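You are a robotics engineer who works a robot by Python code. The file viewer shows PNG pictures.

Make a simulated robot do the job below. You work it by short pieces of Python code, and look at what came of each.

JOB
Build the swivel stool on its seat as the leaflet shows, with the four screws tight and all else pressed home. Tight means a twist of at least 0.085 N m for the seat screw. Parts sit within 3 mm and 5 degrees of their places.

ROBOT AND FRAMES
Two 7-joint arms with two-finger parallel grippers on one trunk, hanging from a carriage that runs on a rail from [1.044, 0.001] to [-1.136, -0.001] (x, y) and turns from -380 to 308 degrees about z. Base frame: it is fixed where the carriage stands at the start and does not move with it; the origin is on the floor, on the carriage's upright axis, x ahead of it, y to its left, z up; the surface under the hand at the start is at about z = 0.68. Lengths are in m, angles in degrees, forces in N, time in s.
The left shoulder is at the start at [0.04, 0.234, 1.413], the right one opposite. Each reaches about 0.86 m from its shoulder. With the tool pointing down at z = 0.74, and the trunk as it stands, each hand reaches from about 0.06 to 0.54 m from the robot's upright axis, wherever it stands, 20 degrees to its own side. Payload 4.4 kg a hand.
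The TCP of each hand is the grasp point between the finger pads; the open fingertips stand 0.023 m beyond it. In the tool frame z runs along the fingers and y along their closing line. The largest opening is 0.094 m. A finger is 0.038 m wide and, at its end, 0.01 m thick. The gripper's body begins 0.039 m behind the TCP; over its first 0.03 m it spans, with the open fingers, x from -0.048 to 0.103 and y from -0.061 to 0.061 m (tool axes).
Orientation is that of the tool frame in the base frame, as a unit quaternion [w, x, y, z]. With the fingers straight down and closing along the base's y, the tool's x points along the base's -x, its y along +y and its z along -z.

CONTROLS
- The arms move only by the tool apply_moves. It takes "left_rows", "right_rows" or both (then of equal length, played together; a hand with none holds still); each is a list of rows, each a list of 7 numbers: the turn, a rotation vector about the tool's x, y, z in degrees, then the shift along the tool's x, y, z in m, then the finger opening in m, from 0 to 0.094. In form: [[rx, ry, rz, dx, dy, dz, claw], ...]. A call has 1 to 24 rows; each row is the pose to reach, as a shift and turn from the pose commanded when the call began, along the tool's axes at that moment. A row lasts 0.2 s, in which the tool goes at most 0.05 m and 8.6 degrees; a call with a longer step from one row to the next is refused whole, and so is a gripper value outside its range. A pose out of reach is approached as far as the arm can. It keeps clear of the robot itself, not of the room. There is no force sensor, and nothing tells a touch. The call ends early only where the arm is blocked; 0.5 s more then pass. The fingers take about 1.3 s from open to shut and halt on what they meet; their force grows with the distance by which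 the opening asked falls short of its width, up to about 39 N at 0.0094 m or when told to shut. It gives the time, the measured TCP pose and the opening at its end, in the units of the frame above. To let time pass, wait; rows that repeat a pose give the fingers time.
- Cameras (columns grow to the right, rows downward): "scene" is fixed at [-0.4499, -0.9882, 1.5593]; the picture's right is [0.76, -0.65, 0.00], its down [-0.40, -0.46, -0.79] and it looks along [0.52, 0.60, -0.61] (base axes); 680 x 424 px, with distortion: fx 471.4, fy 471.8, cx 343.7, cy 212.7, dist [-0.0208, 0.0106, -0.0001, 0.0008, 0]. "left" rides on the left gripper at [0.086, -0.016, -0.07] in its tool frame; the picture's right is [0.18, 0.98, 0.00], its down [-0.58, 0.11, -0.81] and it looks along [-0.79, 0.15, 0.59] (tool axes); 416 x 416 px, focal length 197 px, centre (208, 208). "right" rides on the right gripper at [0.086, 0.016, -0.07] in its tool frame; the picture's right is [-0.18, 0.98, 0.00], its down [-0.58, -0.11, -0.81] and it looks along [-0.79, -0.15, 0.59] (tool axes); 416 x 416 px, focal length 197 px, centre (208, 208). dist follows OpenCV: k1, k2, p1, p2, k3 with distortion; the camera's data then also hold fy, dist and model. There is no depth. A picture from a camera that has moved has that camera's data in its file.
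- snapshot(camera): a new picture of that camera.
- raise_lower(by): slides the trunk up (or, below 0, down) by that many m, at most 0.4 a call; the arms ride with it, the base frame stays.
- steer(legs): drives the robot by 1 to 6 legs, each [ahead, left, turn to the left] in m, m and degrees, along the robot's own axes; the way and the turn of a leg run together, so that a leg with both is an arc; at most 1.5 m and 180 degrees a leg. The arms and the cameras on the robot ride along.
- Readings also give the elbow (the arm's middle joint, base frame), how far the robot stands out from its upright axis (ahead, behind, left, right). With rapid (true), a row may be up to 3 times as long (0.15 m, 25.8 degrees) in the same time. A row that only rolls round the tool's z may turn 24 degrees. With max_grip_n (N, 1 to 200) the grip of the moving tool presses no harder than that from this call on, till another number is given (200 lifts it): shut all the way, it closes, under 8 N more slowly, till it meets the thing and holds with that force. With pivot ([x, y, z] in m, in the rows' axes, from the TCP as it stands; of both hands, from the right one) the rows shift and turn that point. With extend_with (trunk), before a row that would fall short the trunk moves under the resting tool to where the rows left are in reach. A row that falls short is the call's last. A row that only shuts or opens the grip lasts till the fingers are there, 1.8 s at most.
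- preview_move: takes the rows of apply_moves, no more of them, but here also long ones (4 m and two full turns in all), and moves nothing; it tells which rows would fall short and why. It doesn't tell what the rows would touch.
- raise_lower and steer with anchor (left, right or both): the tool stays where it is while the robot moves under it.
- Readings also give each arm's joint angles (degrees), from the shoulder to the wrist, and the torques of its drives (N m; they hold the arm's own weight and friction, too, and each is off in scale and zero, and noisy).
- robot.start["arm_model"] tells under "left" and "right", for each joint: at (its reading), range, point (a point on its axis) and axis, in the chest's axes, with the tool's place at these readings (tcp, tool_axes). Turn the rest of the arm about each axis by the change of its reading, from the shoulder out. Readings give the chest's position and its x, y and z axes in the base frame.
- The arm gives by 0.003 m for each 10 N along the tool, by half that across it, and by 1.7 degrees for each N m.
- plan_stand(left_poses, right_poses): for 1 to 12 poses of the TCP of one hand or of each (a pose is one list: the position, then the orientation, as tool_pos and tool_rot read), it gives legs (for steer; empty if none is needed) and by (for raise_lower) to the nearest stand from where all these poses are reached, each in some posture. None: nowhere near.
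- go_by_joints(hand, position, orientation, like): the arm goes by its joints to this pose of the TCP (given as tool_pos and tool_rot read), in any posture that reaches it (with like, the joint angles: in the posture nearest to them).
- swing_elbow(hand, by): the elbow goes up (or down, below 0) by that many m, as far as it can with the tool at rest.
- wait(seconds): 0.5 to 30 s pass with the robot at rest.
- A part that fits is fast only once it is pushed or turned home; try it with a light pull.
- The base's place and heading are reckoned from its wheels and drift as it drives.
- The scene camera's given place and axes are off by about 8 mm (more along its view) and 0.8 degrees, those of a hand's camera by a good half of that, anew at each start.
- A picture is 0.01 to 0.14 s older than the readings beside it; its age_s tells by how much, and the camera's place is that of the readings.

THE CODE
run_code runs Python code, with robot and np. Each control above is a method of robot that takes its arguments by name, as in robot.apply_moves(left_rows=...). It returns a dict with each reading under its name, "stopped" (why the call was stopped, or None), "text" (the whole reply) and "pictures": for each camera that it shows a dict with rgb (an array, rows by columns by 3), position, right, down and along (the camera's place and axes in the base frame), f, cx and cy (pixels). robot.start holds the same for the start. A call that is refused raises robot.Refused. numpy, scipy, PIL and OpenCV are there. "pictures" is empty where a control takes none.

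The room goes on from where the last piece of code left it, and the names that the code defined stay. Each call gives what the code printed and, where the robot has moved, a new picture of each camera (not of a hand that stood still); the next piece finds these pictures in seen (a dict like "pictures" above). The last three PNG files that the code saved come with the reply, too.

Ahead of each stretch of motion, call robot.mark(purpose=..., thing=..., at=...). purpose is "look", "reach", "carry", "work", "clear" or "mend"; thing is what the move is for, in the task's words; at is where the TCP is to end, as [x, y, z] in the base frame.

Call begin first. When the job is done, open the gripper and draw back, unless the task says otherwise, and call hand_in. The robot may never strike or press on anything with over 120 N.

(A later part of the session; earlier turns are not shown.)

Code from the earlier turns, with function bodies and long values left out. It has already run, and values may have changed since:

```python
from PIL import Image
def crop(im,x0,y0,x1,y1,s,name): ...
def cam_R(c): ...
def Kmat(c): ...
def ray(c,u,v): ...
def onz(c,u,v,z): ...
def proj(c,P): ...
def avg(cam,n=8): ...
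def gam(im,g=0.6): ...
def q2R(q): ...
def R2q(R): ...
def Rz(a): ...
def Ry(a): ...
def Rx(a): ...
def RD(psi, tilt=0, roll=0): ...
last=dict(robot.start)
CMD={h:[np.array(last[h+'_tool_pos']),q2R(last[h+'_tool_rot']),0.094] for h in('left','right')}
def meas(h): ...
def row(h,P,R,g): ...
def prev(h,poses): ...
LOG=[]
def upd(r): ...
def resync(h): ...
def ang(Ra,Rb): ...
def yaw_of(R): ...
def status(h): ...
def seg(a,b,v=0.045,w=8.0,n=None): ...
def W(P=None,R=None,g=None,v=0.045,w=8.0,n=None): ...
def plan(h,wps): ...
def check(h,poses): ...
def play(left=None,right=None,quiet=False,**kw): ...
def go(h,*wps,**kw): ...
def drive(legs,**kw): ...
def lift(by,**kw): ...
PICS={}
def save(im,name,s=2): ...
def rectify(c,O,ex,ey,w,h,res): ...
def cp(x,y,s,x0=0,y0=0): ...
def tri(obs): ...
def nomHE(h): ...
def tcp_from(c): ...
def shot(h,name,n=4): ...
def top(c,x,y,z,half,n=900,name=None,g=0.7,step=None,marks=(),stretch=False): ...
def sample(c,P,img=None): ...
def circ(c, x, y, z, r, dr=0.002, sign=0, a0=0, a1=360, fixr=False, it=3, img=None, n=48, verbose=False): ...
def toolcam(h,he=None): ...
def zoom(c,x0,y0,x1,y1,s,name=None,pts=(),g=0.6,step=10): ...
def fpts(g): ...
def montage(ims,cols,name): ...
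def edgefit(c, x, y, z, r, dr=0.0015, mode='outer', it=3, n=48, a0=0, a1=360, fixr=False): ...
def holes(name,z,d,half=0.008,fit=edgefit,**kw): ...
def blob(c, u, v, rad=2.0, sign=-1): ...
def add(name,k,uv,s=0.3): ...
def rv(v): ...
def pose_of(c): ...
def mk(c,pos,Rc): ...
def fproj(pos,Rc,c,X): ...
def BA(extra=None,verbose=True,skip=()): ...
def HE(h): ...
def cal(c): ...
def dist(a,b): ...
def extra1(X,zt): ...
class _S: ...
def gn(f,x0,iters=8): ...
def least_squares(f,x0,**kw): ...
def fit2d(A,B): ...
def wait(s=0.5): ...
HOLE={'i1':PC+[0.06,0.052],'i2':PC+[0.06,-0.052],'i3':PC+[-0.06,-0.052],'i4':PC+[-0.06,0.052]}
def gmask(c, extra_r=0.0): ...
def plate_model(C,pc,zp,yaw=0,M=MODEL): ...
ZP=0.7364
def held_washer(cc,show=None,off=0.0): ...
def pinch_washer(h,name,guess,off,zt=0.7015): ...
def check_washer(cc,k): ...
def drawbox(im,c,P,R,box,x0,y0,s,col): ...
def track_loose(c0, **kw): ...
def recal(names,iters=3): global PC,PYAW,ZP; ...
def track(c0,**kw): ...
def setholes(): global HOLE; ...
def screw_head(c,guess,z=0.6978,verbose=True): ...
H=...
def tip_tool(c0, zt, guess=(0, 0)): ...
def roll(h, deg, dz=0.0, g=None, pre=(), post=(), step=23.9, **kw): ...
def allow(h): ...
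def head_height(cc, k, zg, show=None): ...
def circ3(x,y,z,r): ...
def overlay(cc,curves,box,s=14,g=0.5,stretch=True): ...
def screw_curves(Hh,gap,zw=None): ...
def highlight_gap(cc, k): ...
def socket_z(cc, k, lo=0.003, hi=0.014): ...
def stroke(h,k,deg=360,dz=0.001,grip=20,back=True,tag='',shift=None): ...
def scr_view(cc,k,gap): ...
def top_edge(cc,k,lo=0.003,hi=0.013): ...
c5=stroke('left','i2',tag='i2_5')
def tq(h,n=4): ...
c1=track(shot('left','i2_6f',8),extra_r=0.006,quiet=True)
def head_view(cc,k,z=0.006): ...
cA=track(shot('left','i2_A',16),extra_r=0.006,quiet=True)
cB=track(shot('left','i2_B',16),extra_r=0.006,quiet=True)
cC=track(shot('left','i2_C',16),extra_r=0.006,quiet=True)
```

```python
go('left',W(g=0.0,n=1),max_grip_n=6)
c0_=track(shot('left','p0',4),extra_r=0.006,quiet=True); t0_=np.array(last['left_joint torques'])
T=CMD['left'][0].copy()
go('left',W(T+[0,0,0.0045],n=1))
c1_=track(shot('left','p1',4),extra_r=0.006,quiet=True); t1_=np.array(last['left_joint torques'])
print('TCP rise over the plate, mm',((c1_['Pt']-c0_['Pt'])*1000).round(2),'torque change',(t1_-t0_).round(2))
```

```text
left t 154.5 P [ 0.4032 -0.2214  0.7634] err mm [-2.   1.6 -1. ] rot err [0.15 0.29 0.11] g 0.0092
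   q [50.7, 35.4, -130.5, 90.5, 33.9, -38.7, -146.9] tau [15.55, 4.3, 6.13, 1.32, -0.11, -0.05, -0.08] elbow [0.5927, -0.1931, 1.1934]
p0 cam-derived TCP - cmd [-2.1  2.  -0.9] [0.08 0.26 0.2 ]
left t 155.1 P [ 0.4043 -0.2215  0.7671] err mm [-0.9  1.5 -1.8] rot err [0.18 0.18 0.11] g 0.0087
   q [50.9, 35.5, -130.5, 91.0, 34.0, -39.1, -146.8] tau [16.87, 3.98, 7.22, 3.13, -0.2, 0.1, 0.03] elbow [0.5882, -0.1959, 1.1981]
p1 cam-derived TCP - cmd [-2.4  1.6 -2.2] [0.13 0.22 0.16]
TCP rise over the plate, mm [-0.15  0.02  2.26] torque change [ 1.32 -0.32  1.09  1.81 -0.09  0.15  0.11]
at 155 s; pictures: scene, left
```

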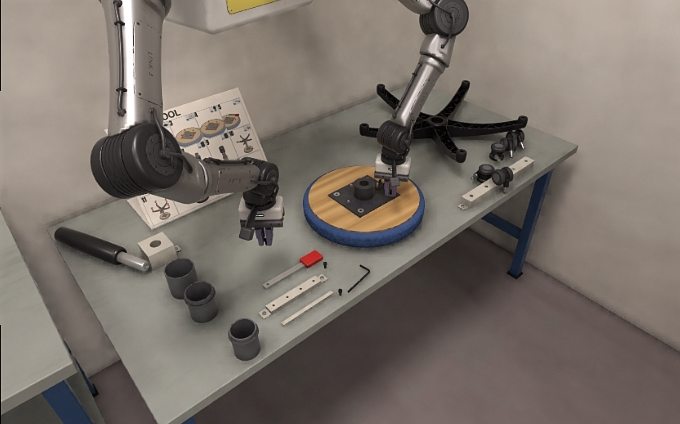

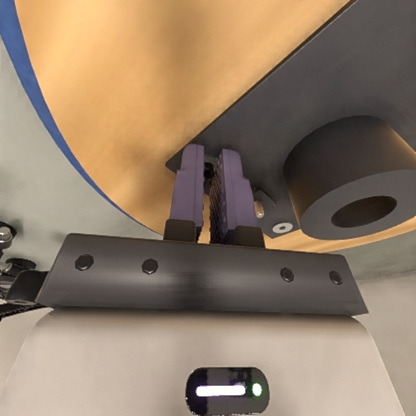

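```python
robot.mark(purpose='clear',thing='seat screw',at=[0.53,-0.27,0.86])
go('left',W(g=0.02,n=1),max_grip_n=20,quiet=True)
T=CMD['left'][0].copy(); H=HOLE['i3']
pL=plan('left',[W(T+[0,0,0.025],n=1),W(T+[0.02,-0.008,0.06],RD(44),n=2),W([0.48,-0.25,0.85],RD(110),0.024),W([0.53,-0.27,0.86],RD(150))])
pR=plan('right',[W([0.2,-0.225,0.815],RD(130)),W([H[0]-0.01,H[1],0.80],RD(148)),W([*H,0.79],RD(150),n=1),W([*H,0.7785],n=2),W(n=1)])
print(len(pL),len(pR),check('left',pL),check('right',pR))
print(robot.preview_move(right_rows=[row('right',*pR[-1])]+[row('right',pR[-1][0],RD(150-a),0) for a in range(60,391,30)])['text'])
```

```text
17 17 every row is in reach every row is in reach
right hand would fall short: row 10, 11, 12 (row 10: the arm would meet the other arm; short by 0.001 m and 43.0 degrees; another posture of the arm reaches the last pose; with extend_with the robot looks for a place from which the rows are in reach)
at 156 s; pictures: scene, left
```

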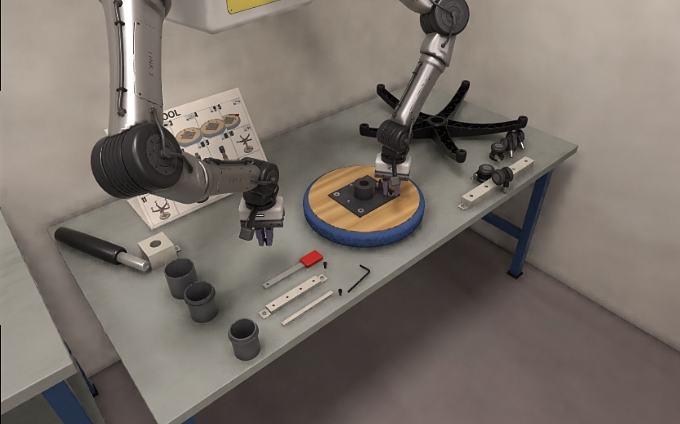

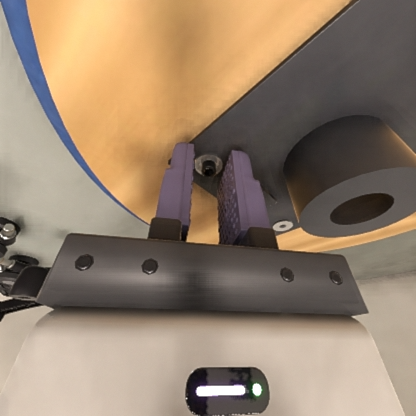

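```python
robot.mark(purpose='carry',thing='seat screw',at=[*H,0.768])
play(left=pL,right=pR,max_grip_n=20)
R22=shot('right','R22',10); cc=track(R22,extra_r=0.006,name='b.png')
tR=np.array([-0.0005,-0.0002,0.0368]); tip=cc['Pt']+cc['Rt']@tR; print('tip-hole',(tip-[*H,ZP+0.0016])*1000)
print(tip_tool(R22,0.0372)[0]*1000)
montage([top(cc,*H,ZP+0.0018,0.014,600,marks=[(*H,0.0032),(*H,0.009)],stretch=True),zoom(R22,175,125,235,185,10,g=0.5)],2,'a.png'); print(allow('right'))
```

```text
left t 159.7 P [ 0.5308 -0.2693  0.8596] err mm [ 0.8  0.7 -0.4] rot err [0.06 0.22 0.23] g 0.0236
   q [45.9, 59.0, -101.8, 98.2, 51.9, -47.6, -72.7] tau [12.71, 7.94, 7.73, 2.22, -0.05, 0.02, -0.08] elbow [0.68, -0.0943, 1.2557]
right t 159.7 P [ 0.2852 -0.2219  0.7782] err mm [ 0.8  1.2 -0.3] rot err [0.   0.   0.09] g 0.0083
   q [40.6, -10.2, -119.1, 63.1, 47.7, -59.0, -131.5] tau [12.96, -7.59, 4.4, 3.99, -0.05, -0.18, -0.02] elbow [0.0243, -0.2848, 1.1264]
R22 cam-derived TCP - cmd [0.6 0.8 1. ] [-0.03  0.11 -0.06]
track shift [ 0.23 -1.85 -0.34  0.25 -0.03  0.09] sd [0.26 0.17 0.22] {0: (48, -0.09, 0.1), 1: (67, 0.1, 0.1), 2: (45, 0.1, 0.2), 3: (18, 0.45, 0.5)} TCP [ 285.28 -223.69  778.73] -cmd [ 0.88 -0.63  0.23]
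tip-hole [ 0.52734573 -0.06303711  3.60819614]
[ 1.38107349  1.30961614 37.2       ]
[210.0, -50.0]
at 160 s; pictures: scene, right, left, b.png, a.png
```

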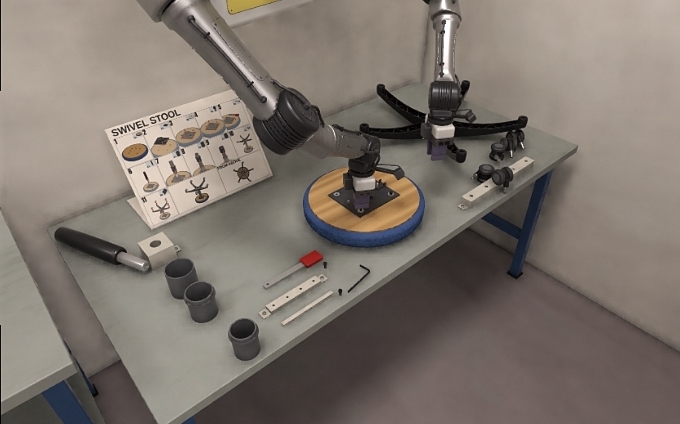

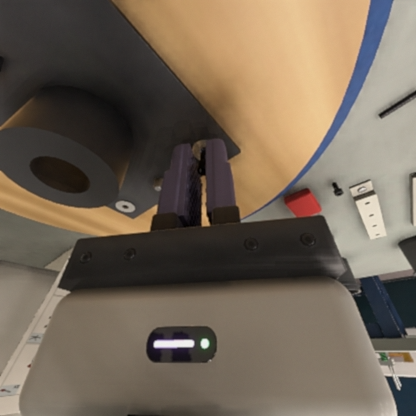

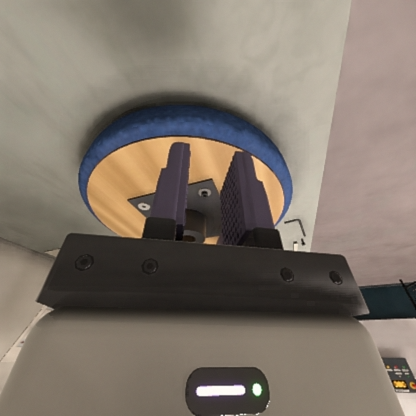

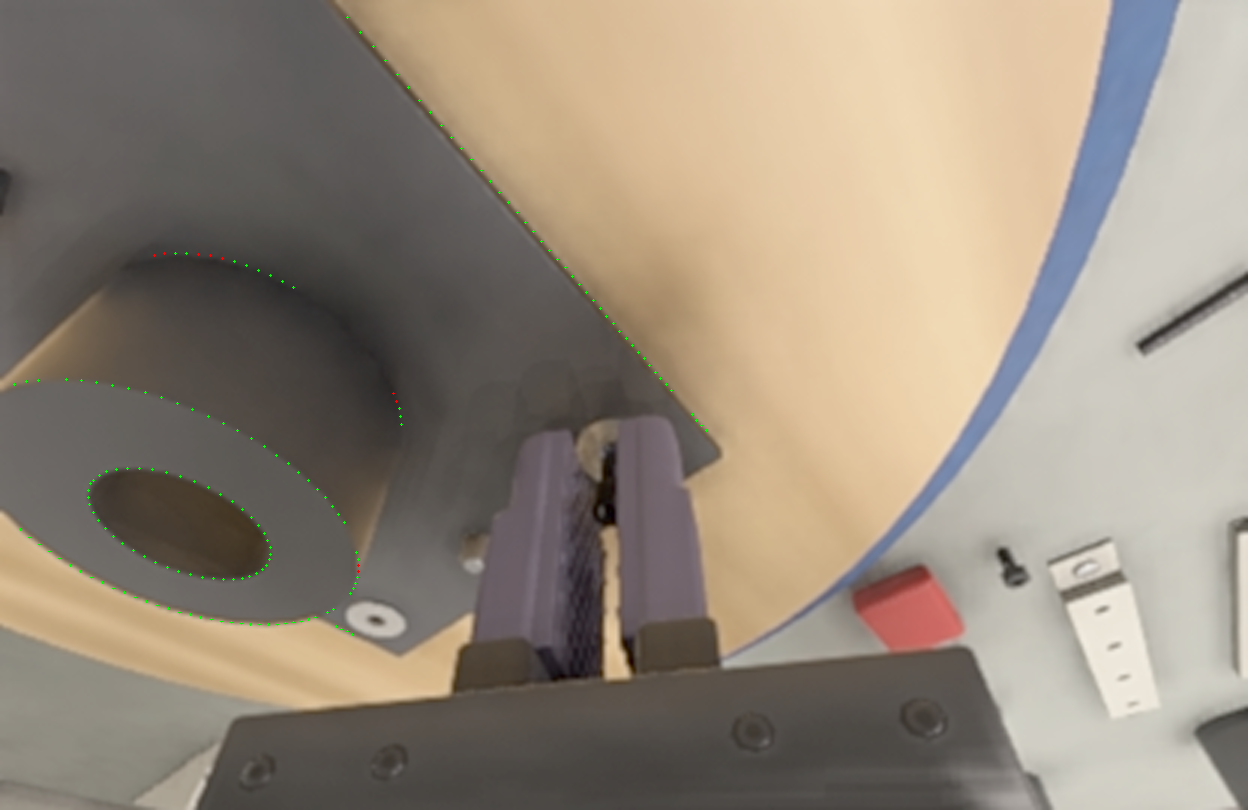

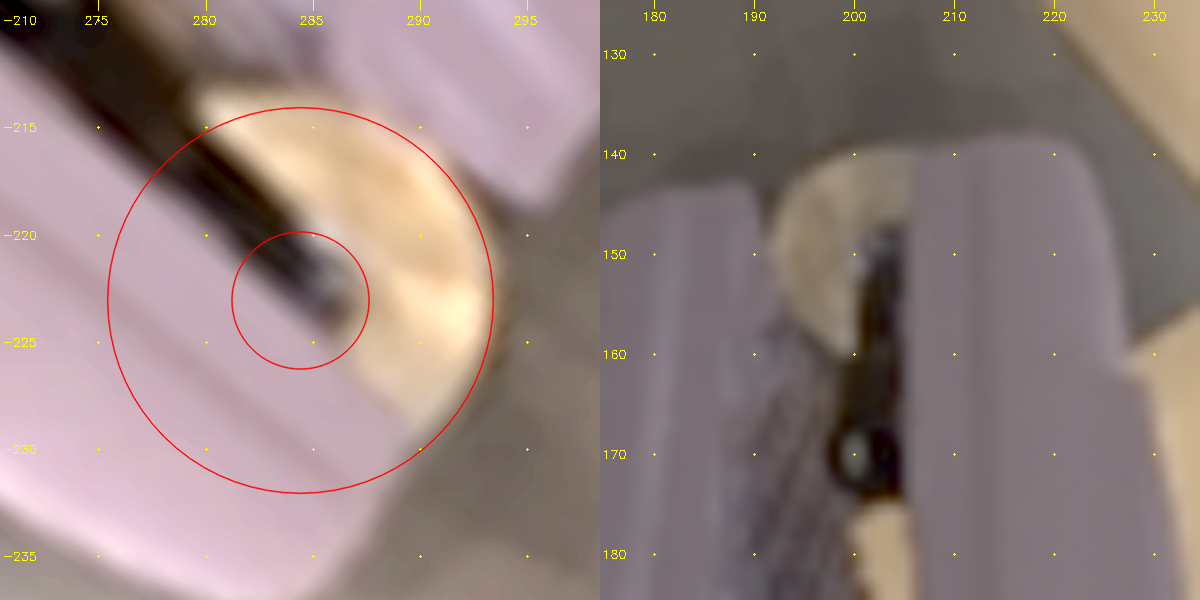

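```python
def insert(h,k,tt,cc,tag):
    Hh=HOLE[k]
    for i in range(4):
        tip=cc['Pt']+cc['Rt']@tt; e=tip-[*Hh,ZP+0.0016]; print('tip-hole',(e*1000).round(2))
        T=CMD[h][0].copy(); T[:2]-=e[:2]
        if i>0 and np.linalg.norm(e[:2])<0.00045: break
        T[2]-=e[2]-0.001; go(h,W(T,n=1),W(n=1),quiet=True)
        cc=track(shot(h,tag+'_%d'%i,8),extra_r=0.006,quiet=True)
    else: print('not centred'); return None
    robot.mark(purpose='work',thing='seat screw',at=[*Hh,0.767])
    T[2]-=e[2]+0.0082
    go(h,W(T,v=0.002))
    cc=track(shot(h,tag+'_in',10),extra_r=0.006); tip=cc['Pt']+cc['Rt']@tt; print('inserted: tip-hole',((tip-[*Hh,ZP+0.0016])*1000).round(2))
    return cc
cc=insert('right','i3',tR,cc,'i3')
montage([zoom(R22,175,125,235,185,10,g=0.5),zoom(PICS['i3_in'],175,125,235,185,10,g=0.5)],2,'a.png'); print(allow('right'))
print(robot.preview_move(right_rows=[[0,0,a,0,0,0,0] for a in range(20,361,20)])['text'])
```

```text
tip-hole [ 0.53 -0.06  3.61]
i3_0 cam-derived TCP - cmd [-0.1  1.8  0.2] [-0.16 -0.03  0.17]
tip-hole [-0.26  0.71  1.55]
i3_1 cam-derived TCP - cmd [ 0.7 -0.2 -0.1] [-0.17 -0.02 -0.09]
tip-hole [-0.51 -0.72  0.34]
i3_2 cam-derived TCP - cmd [0.4 1.  0.8] [-0.09 -0.03  0.04]
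tip-hole [0.23 0.34 1.33]
right t 162.4 P [ 0.2836 -0.2217  0.769 ] err mm [-0.8  1.6  2.5] rot err [0.   0.   0.09] g 0.0083
   q [39.5, -10.7, -119.3, 60.5, 47.7, -57.6, -132.7] tau [11.17, -6.52, 3.69, 1.76, -0.1, 0.0, -0.09] elbow [0.0244, -0.2808, 1.1208]
i3_in cam-derived TCP - cmd [0.5 1.8 3.3] [-0.03 -0.03 -0.  ]
track shift [-0.11 -1.83 -0.93  0.23 -0.01  0.03] sd [0.17 0.14 0.19] {0: (40, -0.01, 0.09), 1: (63, 0.09, 0.1), 2: (45, 0.19, 0.2), 3: (17, 0.3, 0.4)} TCP [ 284.16 -223.19  768.66] -cmd [-0.26  0.14  2.19]
inserted: tip-hole [-0.56  0.43 -6.46]
[200.0, -50.0]
right hand would fall short: row 17, 18 (row 17: the arm would meet the robot's body; short by 0.0 m and 6.0 degrees; another posture of the arm reaches the last pose; with extend_with the robot looks for a place from which the rows are in reach)
at 163 s; pictures: scene, right, a.png
```

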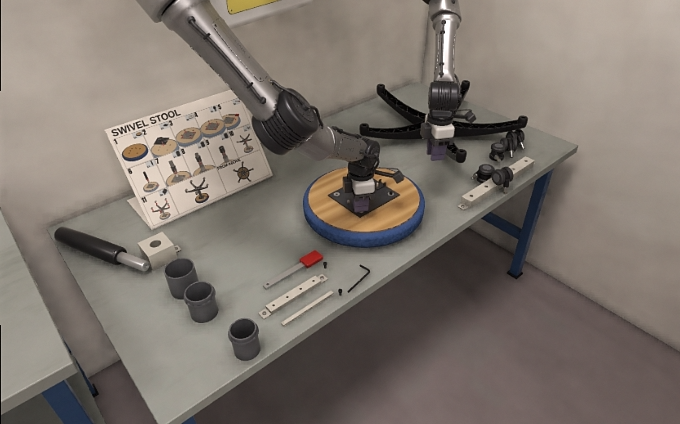

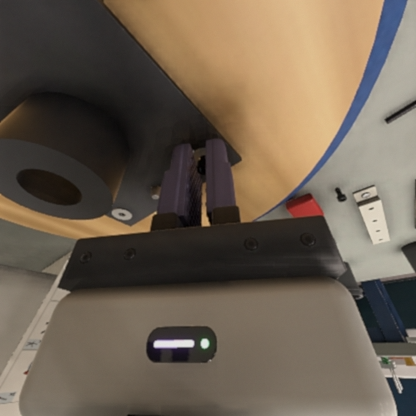

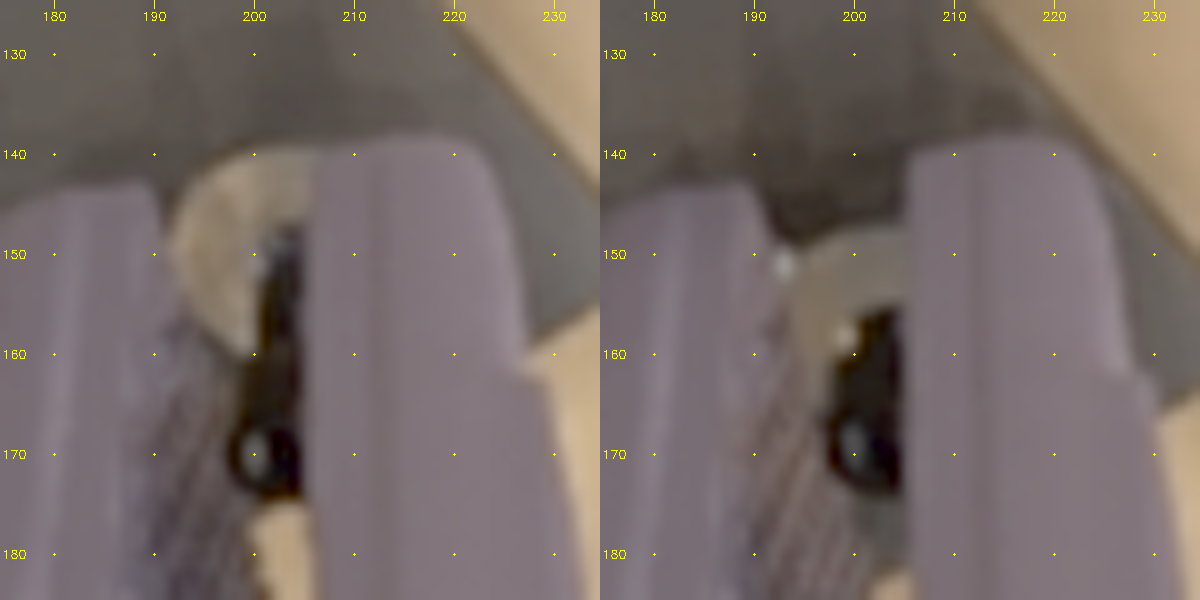

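```python
roll('right',300,0.0008,g=0.0)
c1=track(shot('right','i3_1f',4),extra_r=0.006,quiet=True); print('TCP-hole',((c1['Pt']-[*H,ZP])*1000).round(2))
roll('right',-330,0.0003,g=0.018,pre=[(-0.0005,0.018)])
c1=track(shot('right','i3_1b',12),extra_r=0.006,quiet=True); print('TCP-hole',((c1['Pt']-[*H,ZP])*1000).round(2),'socket z',socket_z(c1,'i3')*1000,allow('right'))
print(robot.preview_move(right_rows=[[0,0,a,0,0,0,0] for a in range(20,361,20)])['text'])
montage([scr_view(c1,'i3',0.004)],1,'a.png')
```

```text
right t 165.6 P [ 0.284  -0.2219  0.7679] err mm [-0.4  1.4  2.2] rot err [0.   0.   0.38] g 0.0083
   q [11.9, -8.6, -69.7, 60.1, 8.7, -72.5, 136.6] tau [7.29, -8.82, 0.89, 5.01, -0.23, 0.2, -0.04] elbow [-0.0077, -0.1507, 1.0572]
i3_1f cam-derived TCP - cmd [0.3 1.7 2.3] [ 0.19 -0.05  0.29]
TCP-hole [ 0.26 -0.04 31.26]
right t 169.7 P [ 0.2834 -0.2229  0.7655] err mm [-1.   0.4 -0.4] rot err [-0.11  0.    0.34] g 0.0185
   q [42.2, -13.1, -125.9, 59.2, 52.7, -53.9, -160.1] tau [13.23, -8.55, 4.79, 2.56, 0.02, -0.07, -0.03] elbow [0.0411, -0.2866, 1.1366]
i3_1b cam-derived TCP - cmd [ 0.8  0.6 -1.3] [-0.17  0.08  0.35]
TCP-hole [-0.04 -0.84 28.36] socket z 10.099999999999987 [220.0, -20.0]
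every row is in reach
at 170 s; pictures: scene, right, a.png
```

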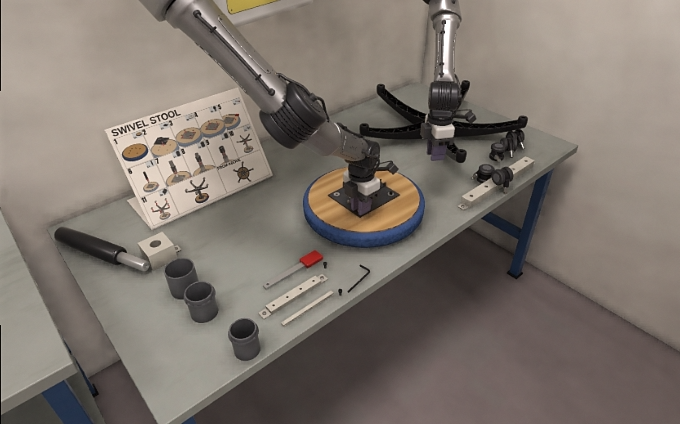

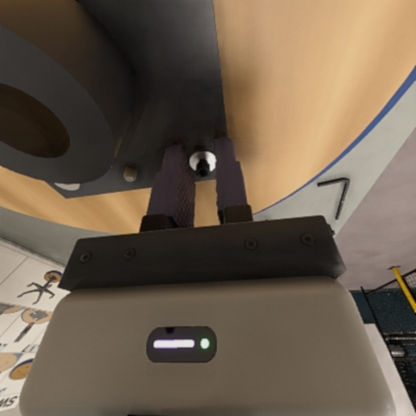

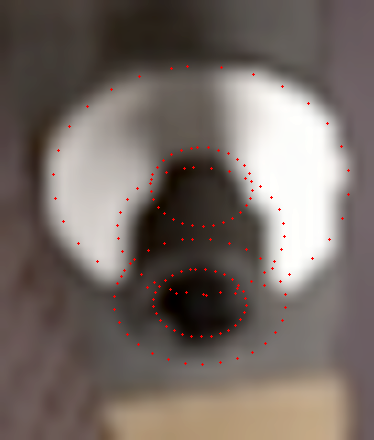

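```python
cs=[]
for i in range(4):
    c=stroke('right','i3',deg=340,dz=0.00095,tag='i3_%d'%(i+2),shift=(0,0.0004,-0.0003) if i==0 else None)
    if c is None: break
    cs.append(c)
montage([scr_view(c,'i3',max(0,0.0032-0.00095*i)) for i,c in enumerate(cs)],4,'a.png')
```

```text
right t 174.5 P [ 0.2839 -0.2219  0.764 ] err mm [-0.5  1.  -0.6] rot err [0.11 0.02 0.04] g 0.009
   q [12.8, -8.7, -71.2, 59.0, 9.9, -71.8, 147.9] tau [8.64, -9.79, 0.78, 6.53, -0.08, -0.19, -0.1] elbow [-0.006, -0.1561, 1.0584]
i3_2f cam-derived TCP - cmd [0.3 0.3 0.4] [ 0.14  0.05 -0.11]
   turned: TCP-hole [ 0.77  0.03 27.97] J7 torque -0.1
right t 178.6 P [ 0.2832 -0.2213  0.7662] err mm [-1.2  1.6  0.6] rot err [-0.23  0.11  0.34] g 0.0182
   q [42.0, -12.8, -125.3, 59.5, 52.1, -54.3, -160.1] tau [12.8, -7.64, 4.64, 3.21, -0.05, -0.11, 0.0] elbow [0.0377, -0.2831, 1.134]
i3_2b cam-derived TCP - cmd [-1.1  0.3  0.7] [-0.17  0.02  0.25]
   open: TCP-hole [-0.06  0.04 29.45] socket z 10.0 [220.0, -20.0]
right t 183.5 P [ 0.2848 -0.2216  0.7651] err mm [0.4 1.3 0.5] rot err [-0.02  0.11 -0.3 ] g 0.0086
   q [13.2, -8.5, -72.1, 59.1, 10.5, -71.6, 148.9] tau [7.6, -10.23, 1.09, 6.35, 0.0, -0.17, -0.06] elbow [-0.0057, -0.1551, 1.0593]
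i3_3f cam-derived TCP - cmd [0.5 1.1 1.1] [ 0.07  0.   -0.29]
   turned: TCP-hole [ 0.49  0.07 28.62] J7 torque -0.06
right t 187.7 P [ 0.2829 -0.2223  0.7657] err mm [-1.5  0.6  0.1] rot err [-0.23 -0.11  0.  ] g 0.0177
   q [42.6, -13.2, -126.4, 59.5, 52.9, -53.5, -159.4] tau [12.11, -8.56, 4.77, 2.98, 0.08, -0.02, -0.07] elbow [0.0394, -0.2844, 1.1351]
i3_3b cam-derived TCP - cmd [ 0.3 -0.7  0.4] [-0.2  -0.23  0.02]
   open: TCP-hole [ 0.39 -0.7  29.17] socket z 8.7 [220.0, -20.0]
right t 192.2 P [ 0.2847 -0.223   0.7651] err mm [ 0.3 -0.1  0.5] rot err [ 0.11  0.02 -0.3 ] g 0.0089
   q [12.5, -8.7, -70.7, 59.1, 9.5, -71.8, 147.9] tau [8.47, -9.1, 1.5, 6.4, -0.3, -0.35, -0.06] elbow [-0.0072, -0.153, 1.0578]
i3_4f cam-derived TCP - cmd [-0.7  1.   1. ] [ 0.03 -0.12 -0.33]
   turned: TCP-hole [ 0.58  0.05 28.37] J7 torque -0.06
right t 196.4 P [ 0.2833 -0.222   0.7662] err mm [-1.1  0.9  0.6] rot err [-0.11  0.    0.11] g 0.0177
   q [41.9, -12.7, -125.2, 59.5, 52.0, -54.3, -160.0] tau [12.92, -7.94, 4.11, 2.93, -0.02, -0.14, -0.11] elbow [0.0358, -0.2837, 1.1329]
i3_4b cam-derived TCP - cmd [-1.5 -0.   1.5] [-0.14  0.01 -0.08]
   open: TCP-hole [-0.39 -0.35 28.83] socket z 7.9 [220.0, -20.0]
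right t 201.1 P [ 0.2847 -0.2211  0.7654] err mm [0.3 1.8 0.8] rot err [ 0.25 -0.07 -0.19] g 0.0086
   q [13.0, -8.5, -71.6, 59.2, 10.3, -71.6, 148.4] tau [6.74, -8.93, 0.71, 6.61, 0.17, -0.36, -0.1] elbow [-0.0047, -0.1542, 1.0583]
i3_5f cam-derived TCP - cmd [0.3 0.3 0.3] [ 0.16 -0.13 -0.18]
   turned: TCP-hole [ 0.7   0.07 28.17] J7 torque -0.1
right t 205.4 P [ 0.2837 -0.2232  0.7656] err mm [-0.7 -0.3  0. ] rot err [-0.23  0.    0.23] g 0.0175
   q [42.4, -13.1, -126.1, 59.3, 52.7, -53.7, -159.7] tau [12.72, -7.79, 4.68, 2.74, 0.06, -0.12, -0.02] elbow [0.0403, -0.2883, 1.1359]
i3_5b cam-derived TCP - cmd [-0.6 -1.4  1.5] [-0.22 -0.15  0.1 ]
   open: TCP-hole [ 0.33 -1.11 28.74] socket z 7.3 [220.0, -20.0]
at 205 s; pictures: scene, a.png
```

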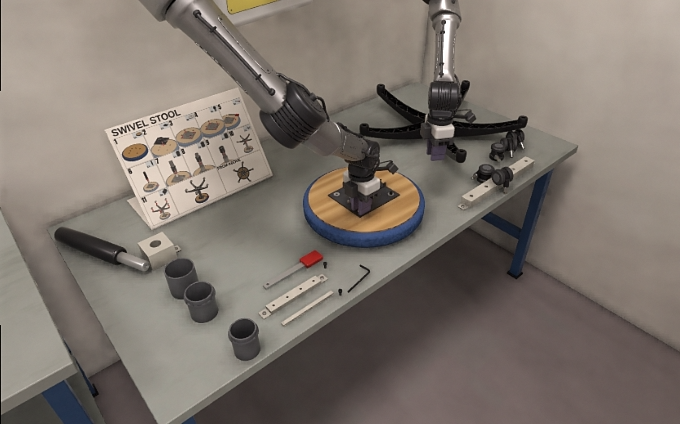

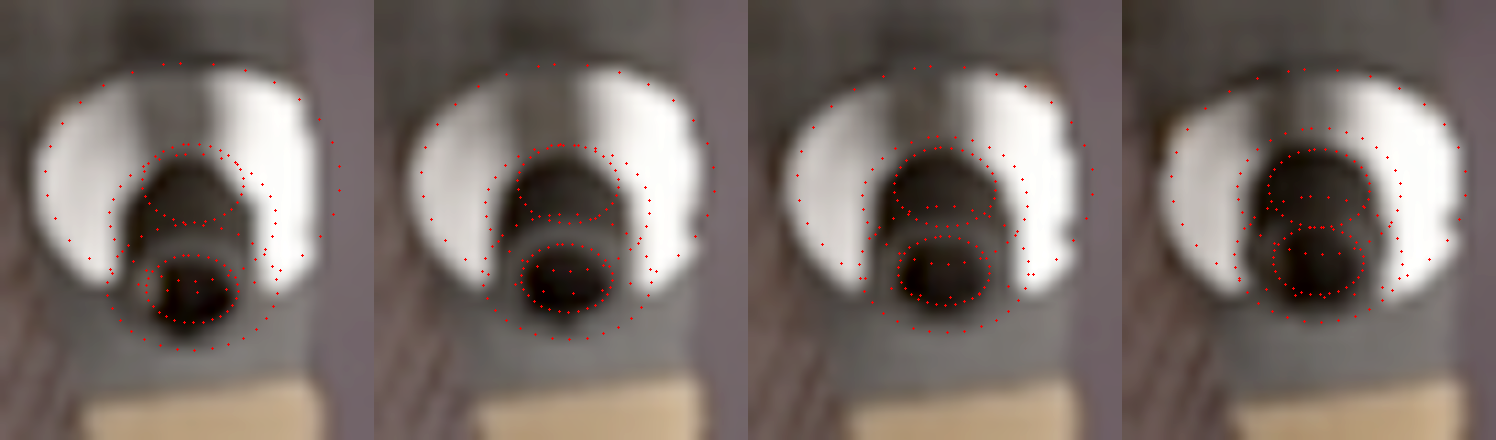

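```python
c6=stroke('right','i3',deg=340,dz=0.0005,grip=200,tag='i3_6',shift=(0,0.0003,-0.0012))
roll('right',180,0.0,g=0.0,pre=[(0.0,0.0)],max_grip_n=200)
go('right',W(g=0.018,n=1),quiet=True)
c7=track(shot('right','i3_7',12),extra_r=0.006,quiet=True); print(socket_z(c7,'i3')*1000)
montage([scr_view(c,'i3',0) for c in(cs[-1],c6,c7)],3,'a.png')
```

```text
right t 210.1 P [ 0.2836 -0.2223  0.7652] err mm [-0.8  0.3  1.3] rot err [-0.09 -0.13  0.28] g 0.0084
   q [13.0, -8.5, -71.9, 59.0, 10.2, -71.3, 148.3] tau [6.56, -9.32, 0.87, 6.51, 0.19, -0.33, 0.0] elbow [-0.0097, -0.1562, 1.0617]
i3_6f cam-derived TCP - cmd [-0.1 -0.9  0.8] [-0.08 -0.11  0.19]
   turned: TCP-hole [ 0.36 -0.03 27.56] J7 torque 0.0
right t 214.7 P [ 0.283  -0.2217  0.7634] err mm [-1.4  0.9 -1. ] rot err [-0.34  0.11  0.57] g 0.0179
   q [42.4, -13.3, -126.5, 59.1, 52.8, -53.6, -159.7] tau [12.96, -8.25, 4.27, 2.56, 0.08, -0.21, -0.07] elbow [0.0411, -0.2861, 1.1371]
i3_6b cam-derived TCP - cmd [-0.2  0.5  0. ] [-0.35  0.05  0.44]
   open: TCP-hole [ 0.1  -0.04 27.79] socket z 6.7 [220.0, -20.0]
right t 217.5 P [ 0.2829 -0.2209  0.7658] err mm [-1.5  1.7  1.4] rot err [0.   0.11 0.23] g 0.0078
   q [18.9, -7.1, -82.5, 59.3, 19.0, -70.0, -4.8] tau [8.23, -8.79, 2.0, 5.25, -0.08, -0.07, 0.2] elbow [-0.0078, -0.1901, 1.0672]
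i3_7 cam-derived TCP - cmd [-0.8 -0.3 -0.8] [-0.06  0.22 -0.21]
3.0
at 218 s; pictures: scene, right, a.png
```

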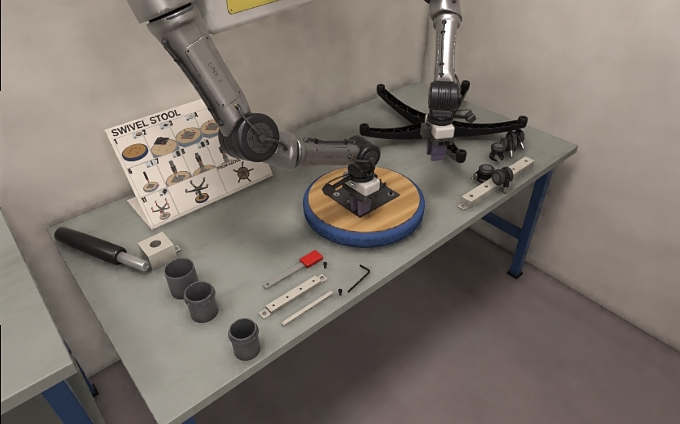

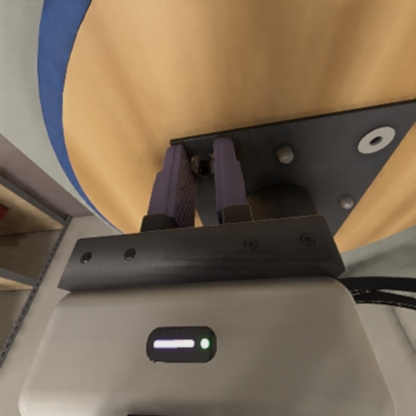

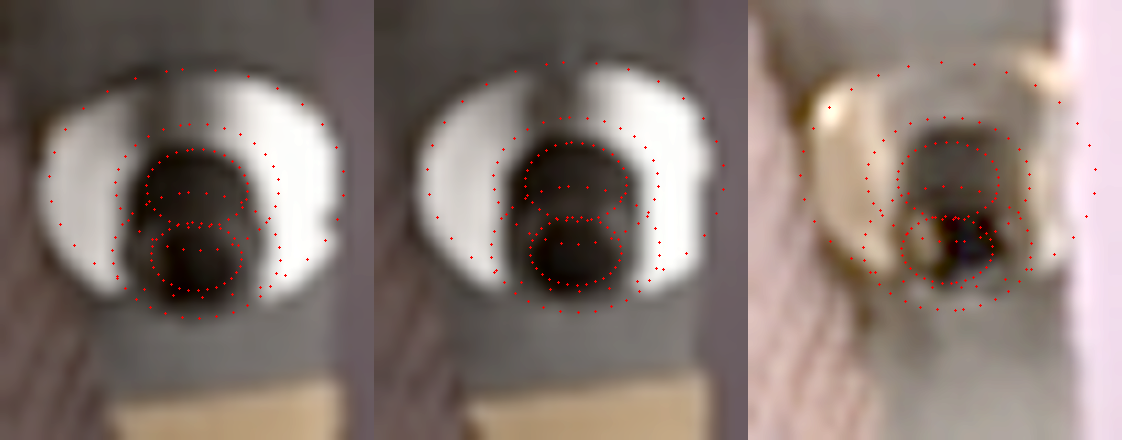

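```python
def to_screw(h,gs,psi,via,name):
    robot.mark(purpose='reach',thing='seat screw',at=[gs[0],gs[1],0.7162])
    pl=plan(h,via+[W([*gs,0.76],RD(psi),0.022),W([*gs,0.733],v=0.014),W(n=1)]); print(len(pl),check(h,pl+[([*gs,0.715],RD(psi),0.02)]))
    return pl
def grab_screw(h,gs,name):
    c0=shot(h,name,8); c=cal(c0); f=screw_head(c,gs); P,R=pose_of(c0); T=CMD[h][0].copy(); T[:2]+=f-P[:2]; dz=P[2]-CMD[h][0][2]; print('shift',(T-CMD[h][0])*1000,dz)
    a=top(c,*f,0.6978,0.025,500,marks=[(*f,0.0047),(*P[:2],0.0005)])
    if np.linalg.norm(f-np.array(gs))>0.004: Image.fromarray(a).save('a.png'); print('not where expected'); return None
    go(h,W([T[0],T[1],0.725],g=0.02,n=1),W([T[0],T[1],0.7158-0.5*dz],n=2),W(n=1),quiet=True)
    c0=shot(h,name+'g',8); c=cal(c0); f=screw_head(c,f); P,R=pose_of(c0); e=R.T@(np.array([*f,0.6978])-P); print('head in tool',(e*1000).round(2))
    b=top(c,*f,0.6978,0.025,500,marks=[(*f,0.0047),(*P[:2],0.0005)]); montage([a,b],2,'a.png')
    if np.linalg.norm(e[:2])>0.002: print('off centre'); return None
    go(h,W(CMD[h][0]+R@np.array([0,e[1]*0.8,0]),g=0.014,n=1),W(g=0.0,n=1),max_grip_n=20)
    c0=shot(h,name+'c',8); P2,_=pose_of(c0); zt=(P[2]+P2[2])/2-0.6795; t,im=tip_tool(c0,zt); print('tip',t*1000)
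    return e,t
T=CMD['right'][0].copy(); gs=(0.0699,-0.382)
pl=to_screw('right',gs,80,[W(T+[0,0,0.025],n=1),W(T+[-0.03,-0.02,0.045],RD(8),n=1),W([0.1,-0.365,0.79],RD(72))],'s3')
play(right=pl,max_grip_n=20)
res=grab_screw('right',gs,'s3'); zoom(PICS['s3c'],175,125,235,185,10,'b.png',g=0.5)
```

```text
15 every row is in reach
right t 221.7 P [ 0.0703 -0.3822  0.7337] err mm [ 0.4 -0.2  0.7] rot err [ 0.1   0.24 -0.23] g 0.0225
   q [37.1, 18.3, -99.3, 64.8, 45.9, -50.9, -92.4] tau [15.35, 0.38, 4.03, 3.59, -0.08, -0.22, -0.01] elbow [-0.1568, -0.3086, 1.119]
s3 cam-derived TCP - cmd [0.5 0.6 0.5] [ 0.17  0.27 -0.21]
circle 0.0713 -0.3821 r 0.0047 res 0.08
shift [ 0.97950502 -0.27599791  0.        ] 0.0005985865044512151
s3g cam-derived TCP - cmd [ 0.2 -0.6  0.3] [ 0.03  0.21 -0.19]
circle 0.0713 -0.3824 r 0.0047 res 0.08
head in tool [-0.07 -0.34 17.72]
right t 224.6 P [ 0.0713 -0.3824  0.7151] err mm [ 0.2 -0.1 -0.4] rot err [ 0.18  0.15 -0.14] g 0.0088
   q [35.7, 15.7, -99.1, 58.7, 47.1, -48.0, -95.3] tau [14.55, 0.11, 3.65, 3.13, -0.04, -0.15, -0.05] elbow [-0.1424, -0.3002, 1.1144]
s3c cam-derived TCP - cmd [ 0.4 -0.8  0.3] [ 0.04  0.18 -0.18]
tip [-0.71822542 -0.35198412 35.9721101 ]
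at 225 s; pictures: scene, right, a.png, b.png
```

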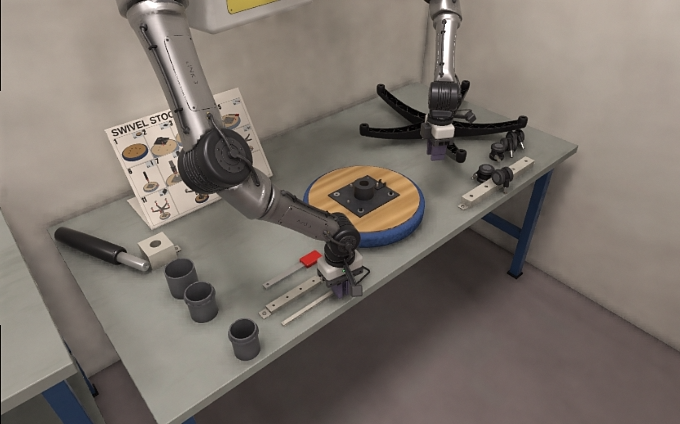

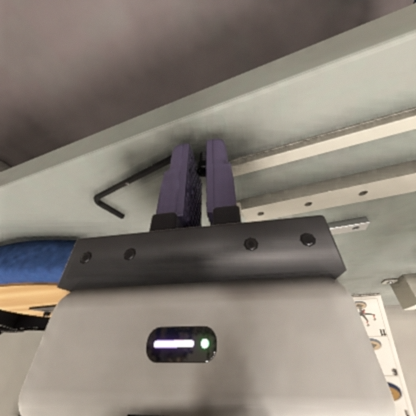

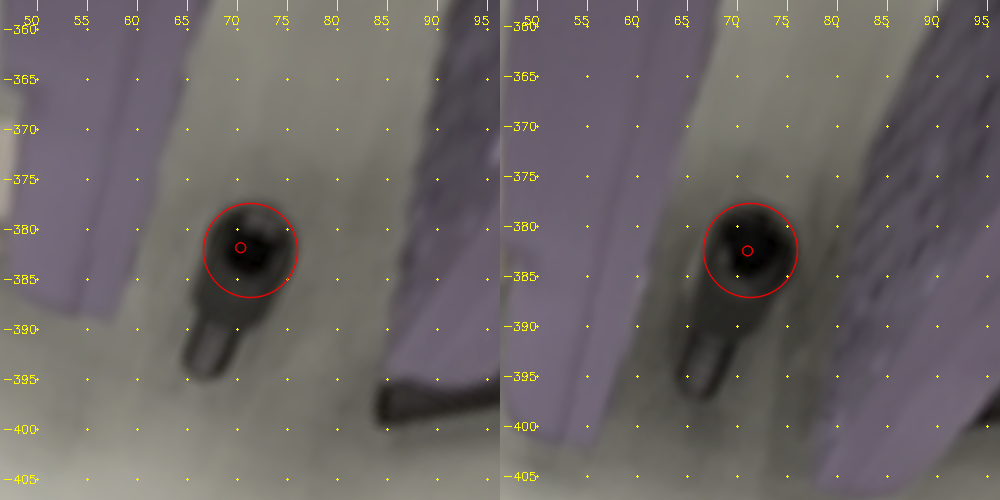

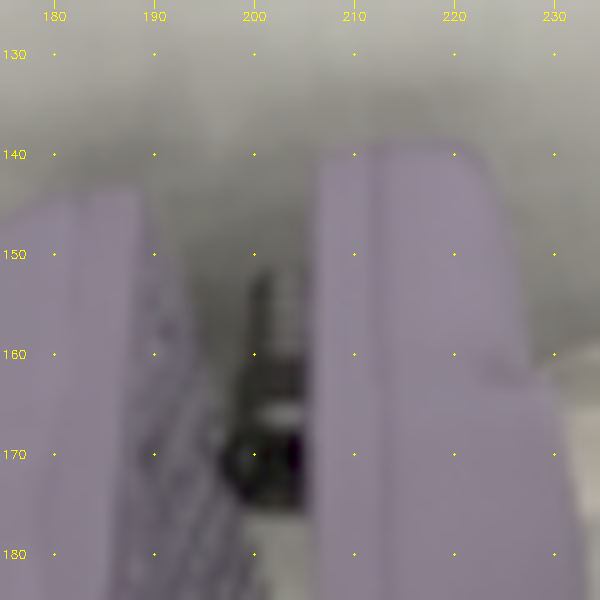

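```python
H=HOLE['i4']; tR=np.array([-0.0002,-0.0002,0.0359]); T=CMD['right'][0].copy()
robot.mark(purpose='carry',thing='seat screw',at=[*H,0.768])
pR=plan('right',[W(T+[0,0,0.02],n=1),W(T+[0.005,0.01,0.06],RD(84),n=1),W([0.13,-0.29,0.80],RD(105)),W([H[0]-0.015,H[1]-0.005,0.802],RD(161)),W([*H,0.79],RD(165),n=1),W([*H,0.7775],n=2),W(n=1)])
print(len(pR),check('right',pR))
print(robot.preview_move(right_rows=[row('right',*pR[-1])]+[row('right',pR[-1][0],RD(165-a),0) for a in range(20,361,20)])['text'])
play(right=pR)
cc=track(shot('right','i4_h',10),extra_r=0.006,name='b.png')
cc=insert('right','i4',tR,cc,'i4')
montage([zoom(PICS['i4_h'],175,125,235,185,10,g=0.5),zoom(PICS['i4_in'],175,125,235,185,10,g=0.5)],2,'a.png'); print(allow('right'))
print(robot.preview_move(right_rows=[[0,0,a,0,0,0,0] for a in range(20,361,20)])['text'])
```

```text
16 every row is in reach
right hand would fall short: row 15, 16, 17 (row 15: the arm would meet the robot's body; short by 0.0 m and 34.0 degrees; another posture of the arm reaches the last pose; with extend_with the robot looks for a place from which the rows are in reach)
right t 228.0 P [ 0.2839 -0.1174  0.7779] err mm [-0.4  1.7  0.4] rot err [0.03 0.23 0.05] g 0.0088
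   q [31.9, -11.6, -120.1, 68.2, 36.8, -65.5, -136.7] tau [8.45, -9.53, 3.91, 5.26, -0.04, -0.09, 0.0] elbow [0.0257, -0.2366, 1.099]
i4_h cam-derived TCP - cmd [0.6 0.6 0.7] [ 0.05  0.06 -0.08]
track shift [-0.59 -0.93 -0.28 -0.   -0.    0.02] sd [0.08 0.08 0.13] {0: (84, -0.0, 0.1), 1: (30, -0.01, 0.11), 2: (23, -0.01, 0.09)} TCP [ 283.78 -118.88  777.77] -cmd [-0.52  0.18  0.27]
tip-hole [-0.75  0.44  3.54]
i4_0 cam-derived TCP - cmd [-0.3 -0.4  0.5] [ 0.02  0.13 -0.05]
tip-hole [-0.39 -1.05  0.83]
i4_1 cam-derived TCP - cmd [-0.9 -0.5  1. ] [ 0.08  0.16 -0.06]
tip-hole [ 0.23 -0.06  1.8 ]
right t 230.5 P [ 0.2856 -0.1179  0.7682] err mm [0.4 0.5 3.1] rot err [0.03 0.23 0.05] g 0.0088
   q [30.8, -12.4, -120.3, 64.9, 36.9, -63.8, -137.8] tau [7.25, -8.85, 3.27, 3.06, -0.15, 0.2, -0.11] elbow [0.0289, -0.2297, 1.0986]
i4_in cam-derived TCP - cmd [ 0.1 -0.4  2.7] [ 0.05  0.17 -0.06]
track shift [-0.39 -0.99 -0.79 -0.03 -0.02  0.  ] sd [0.09 0.08 0.11] {0: (82, -0.0, 0.1), 1: (37, -0.19, 0.2), 2: (26, 0.15, 0.2)} TCP [ 285.08 -119.35  767.2 ] -cmd [-0.13 -0.96  2.07]
inserted: tip-hole [ 0.53 -0.05 -7.03]
[30.0, -30.0]
right hand would fall short: row 18 (row 18: the arm would meet the robot's body; short by 0.0 m and 16.0 degrees; another posture of the arm reaches the last pose; with extend_with the robot looks for a place from which the rows are in reach)
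at 231 s; pictures: scene, right, b.png, a.png
```

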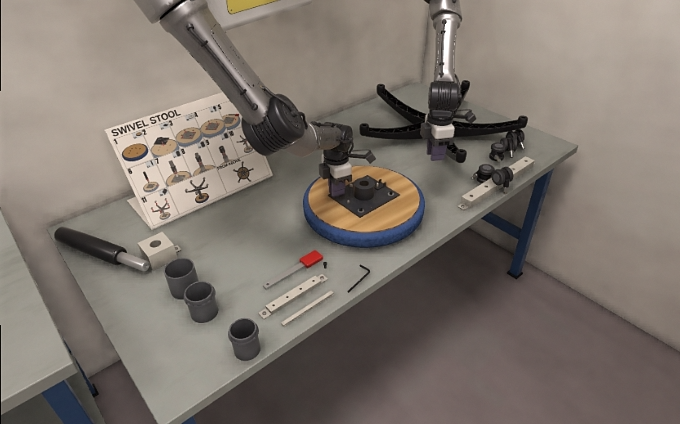

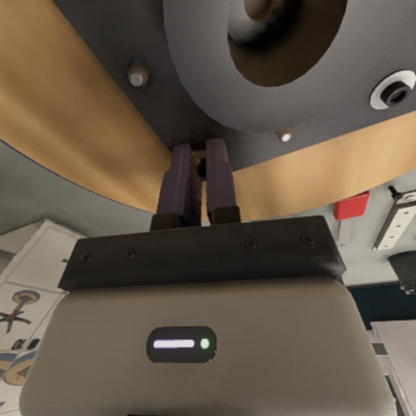

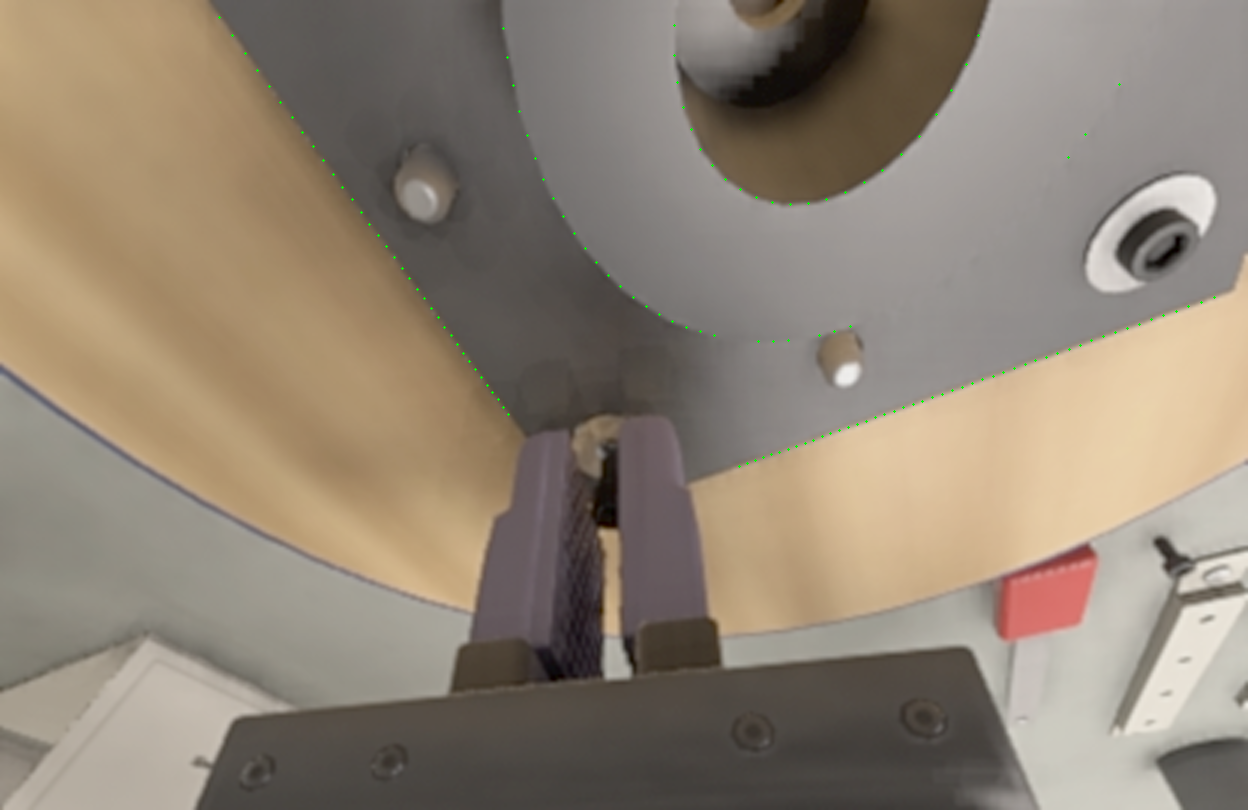

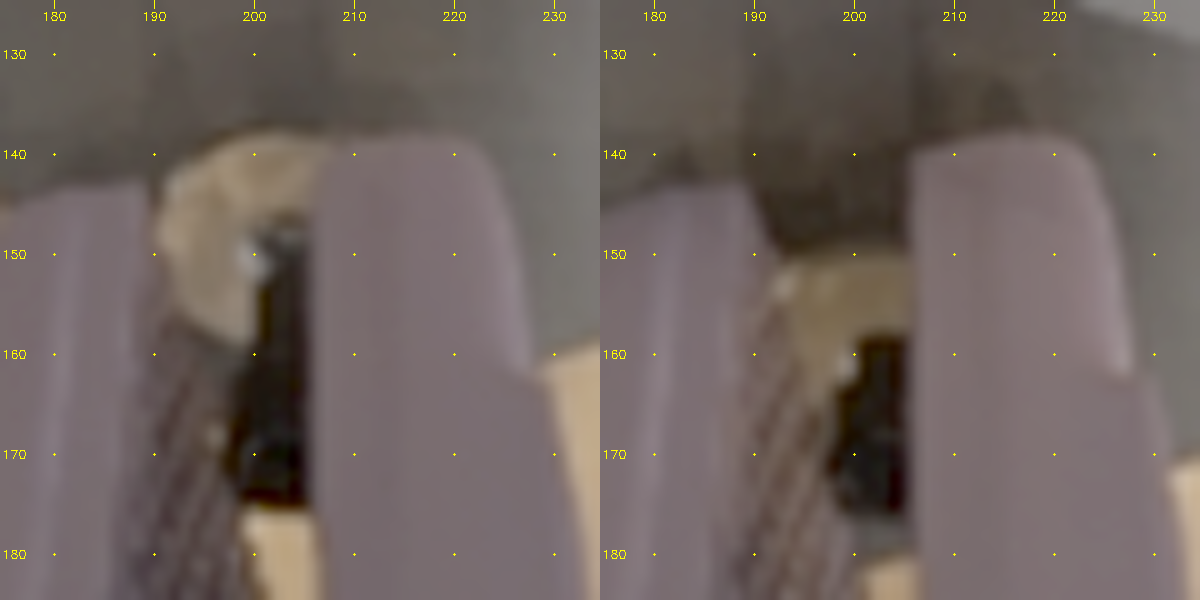

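```python
cs=[]
if roll('right',310,0.0008,g=0.0) and roll('right',-320,-0.0002,g=0.018,pre=[(-0.0003,0.018)]):
    c1=track(shot('right','i4_1b',12),extra_r=0.006,quiet=True); e=c1['Pt']-[*H,ZP]; print('TCP-hole',(e*1000).round(2),'socket z',socket_z(c1,'i4',0.006)*1000); cs.append(c1)
    print(robot.preview_move(right_rows=[[0,0,a,0,0,0,0] for a in range(20,341,20)])['text'])
    c=stroke('right','i4',deg=320,dz=0.0009,tag='i4_2',shift=(-0.5*e[0],-0.5*e[1],0.028-e[2])); cs.append(c)
    montage([scr_view(c,'i4',max(0,0.0041-0.0009*i)) for i,c in enumerate(cs) if c],4,'a.png')
```

```text
right t 233.6 P [ 0.2856 -0.1181  0.7663] err mm [0.4 0.3 2. ] rot err [0.04 0.25 0.17] g 0.0086
   q [14.4, -7.6, -93.5, 64.6, 15.8, -72.2, 153.4] tau [4.96, -9.26, 1.77, 5.18, -0.16, 0.18, -0.02] elbow [-0.0136, -0.1542, 1.0547]
right t 237.4 P [ 0.286  -0.1181  0.7671] err mm [0.8 0.3 2.3] rot err [-0.23 -0.1   0.19] g 0.0174
   q [32.7, -13.7, -124.0, 64.7, 39.2, -61.9, -145.5] tau [8.67, -9.37, 3.65, 4.79, 0.09, -0.05, -0.07] elbow [0.0342, -0.236, 1.1056]
i4_1b cam-derived TCP - cmd [ 1.1 -0.9  0.5] [-0.32 -0.16  0.26]
TCP-hole [ 1.45 -0.42 29.11] socket z 10.800000000000013
every row is in reach
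right t 242.0 P [ 0.284  -0.1195  0.7632] err mm [-0.5 -1.3  0.4] rot err [ 0.07  0.14 -0.45] g 0.009
   q [1.6, -8.8, -73.0, 64.7, -1.0, -73.6, 138.9] tau [1.18, -9.35, -0.64, 5.59, 0.2, -0.34, -0.03] elbow [-0.02, -0.0841, 1.0478]
i4_2f cam-derived TCP - cmd [-0.7 -0.4  2.7] [ 0.11  0.05 -0.59]
   turned: TCP-hole [-0.14  0.27 27.24] J7 torque -0.03
right t 245.9 P [ 0.2849 -0.1176  0.7636] err mm [ 0.4  0.6 -0.1] rot err [-0.11  0.    0.19] g 0.0183
   q [32.0, -13.5, -123.2, 64.2, 38.6, -62.0, -146.3] tau [7.92, -9.19, 4.22, 4.32, 0.07, -0.14, -0.03] elbow [0.0336, -0.2306, 1.1034]
i4_2b cam-derived TCP - cmd [ 0.5  0.9 -1.2] [-0.16 -0.02  0.16]
   open: TCP-hole [ 1.42  0.77 26.69] socket z 10.0 [30.0, -20.0]
at 246 s; pictures: scene, right, a.png
```

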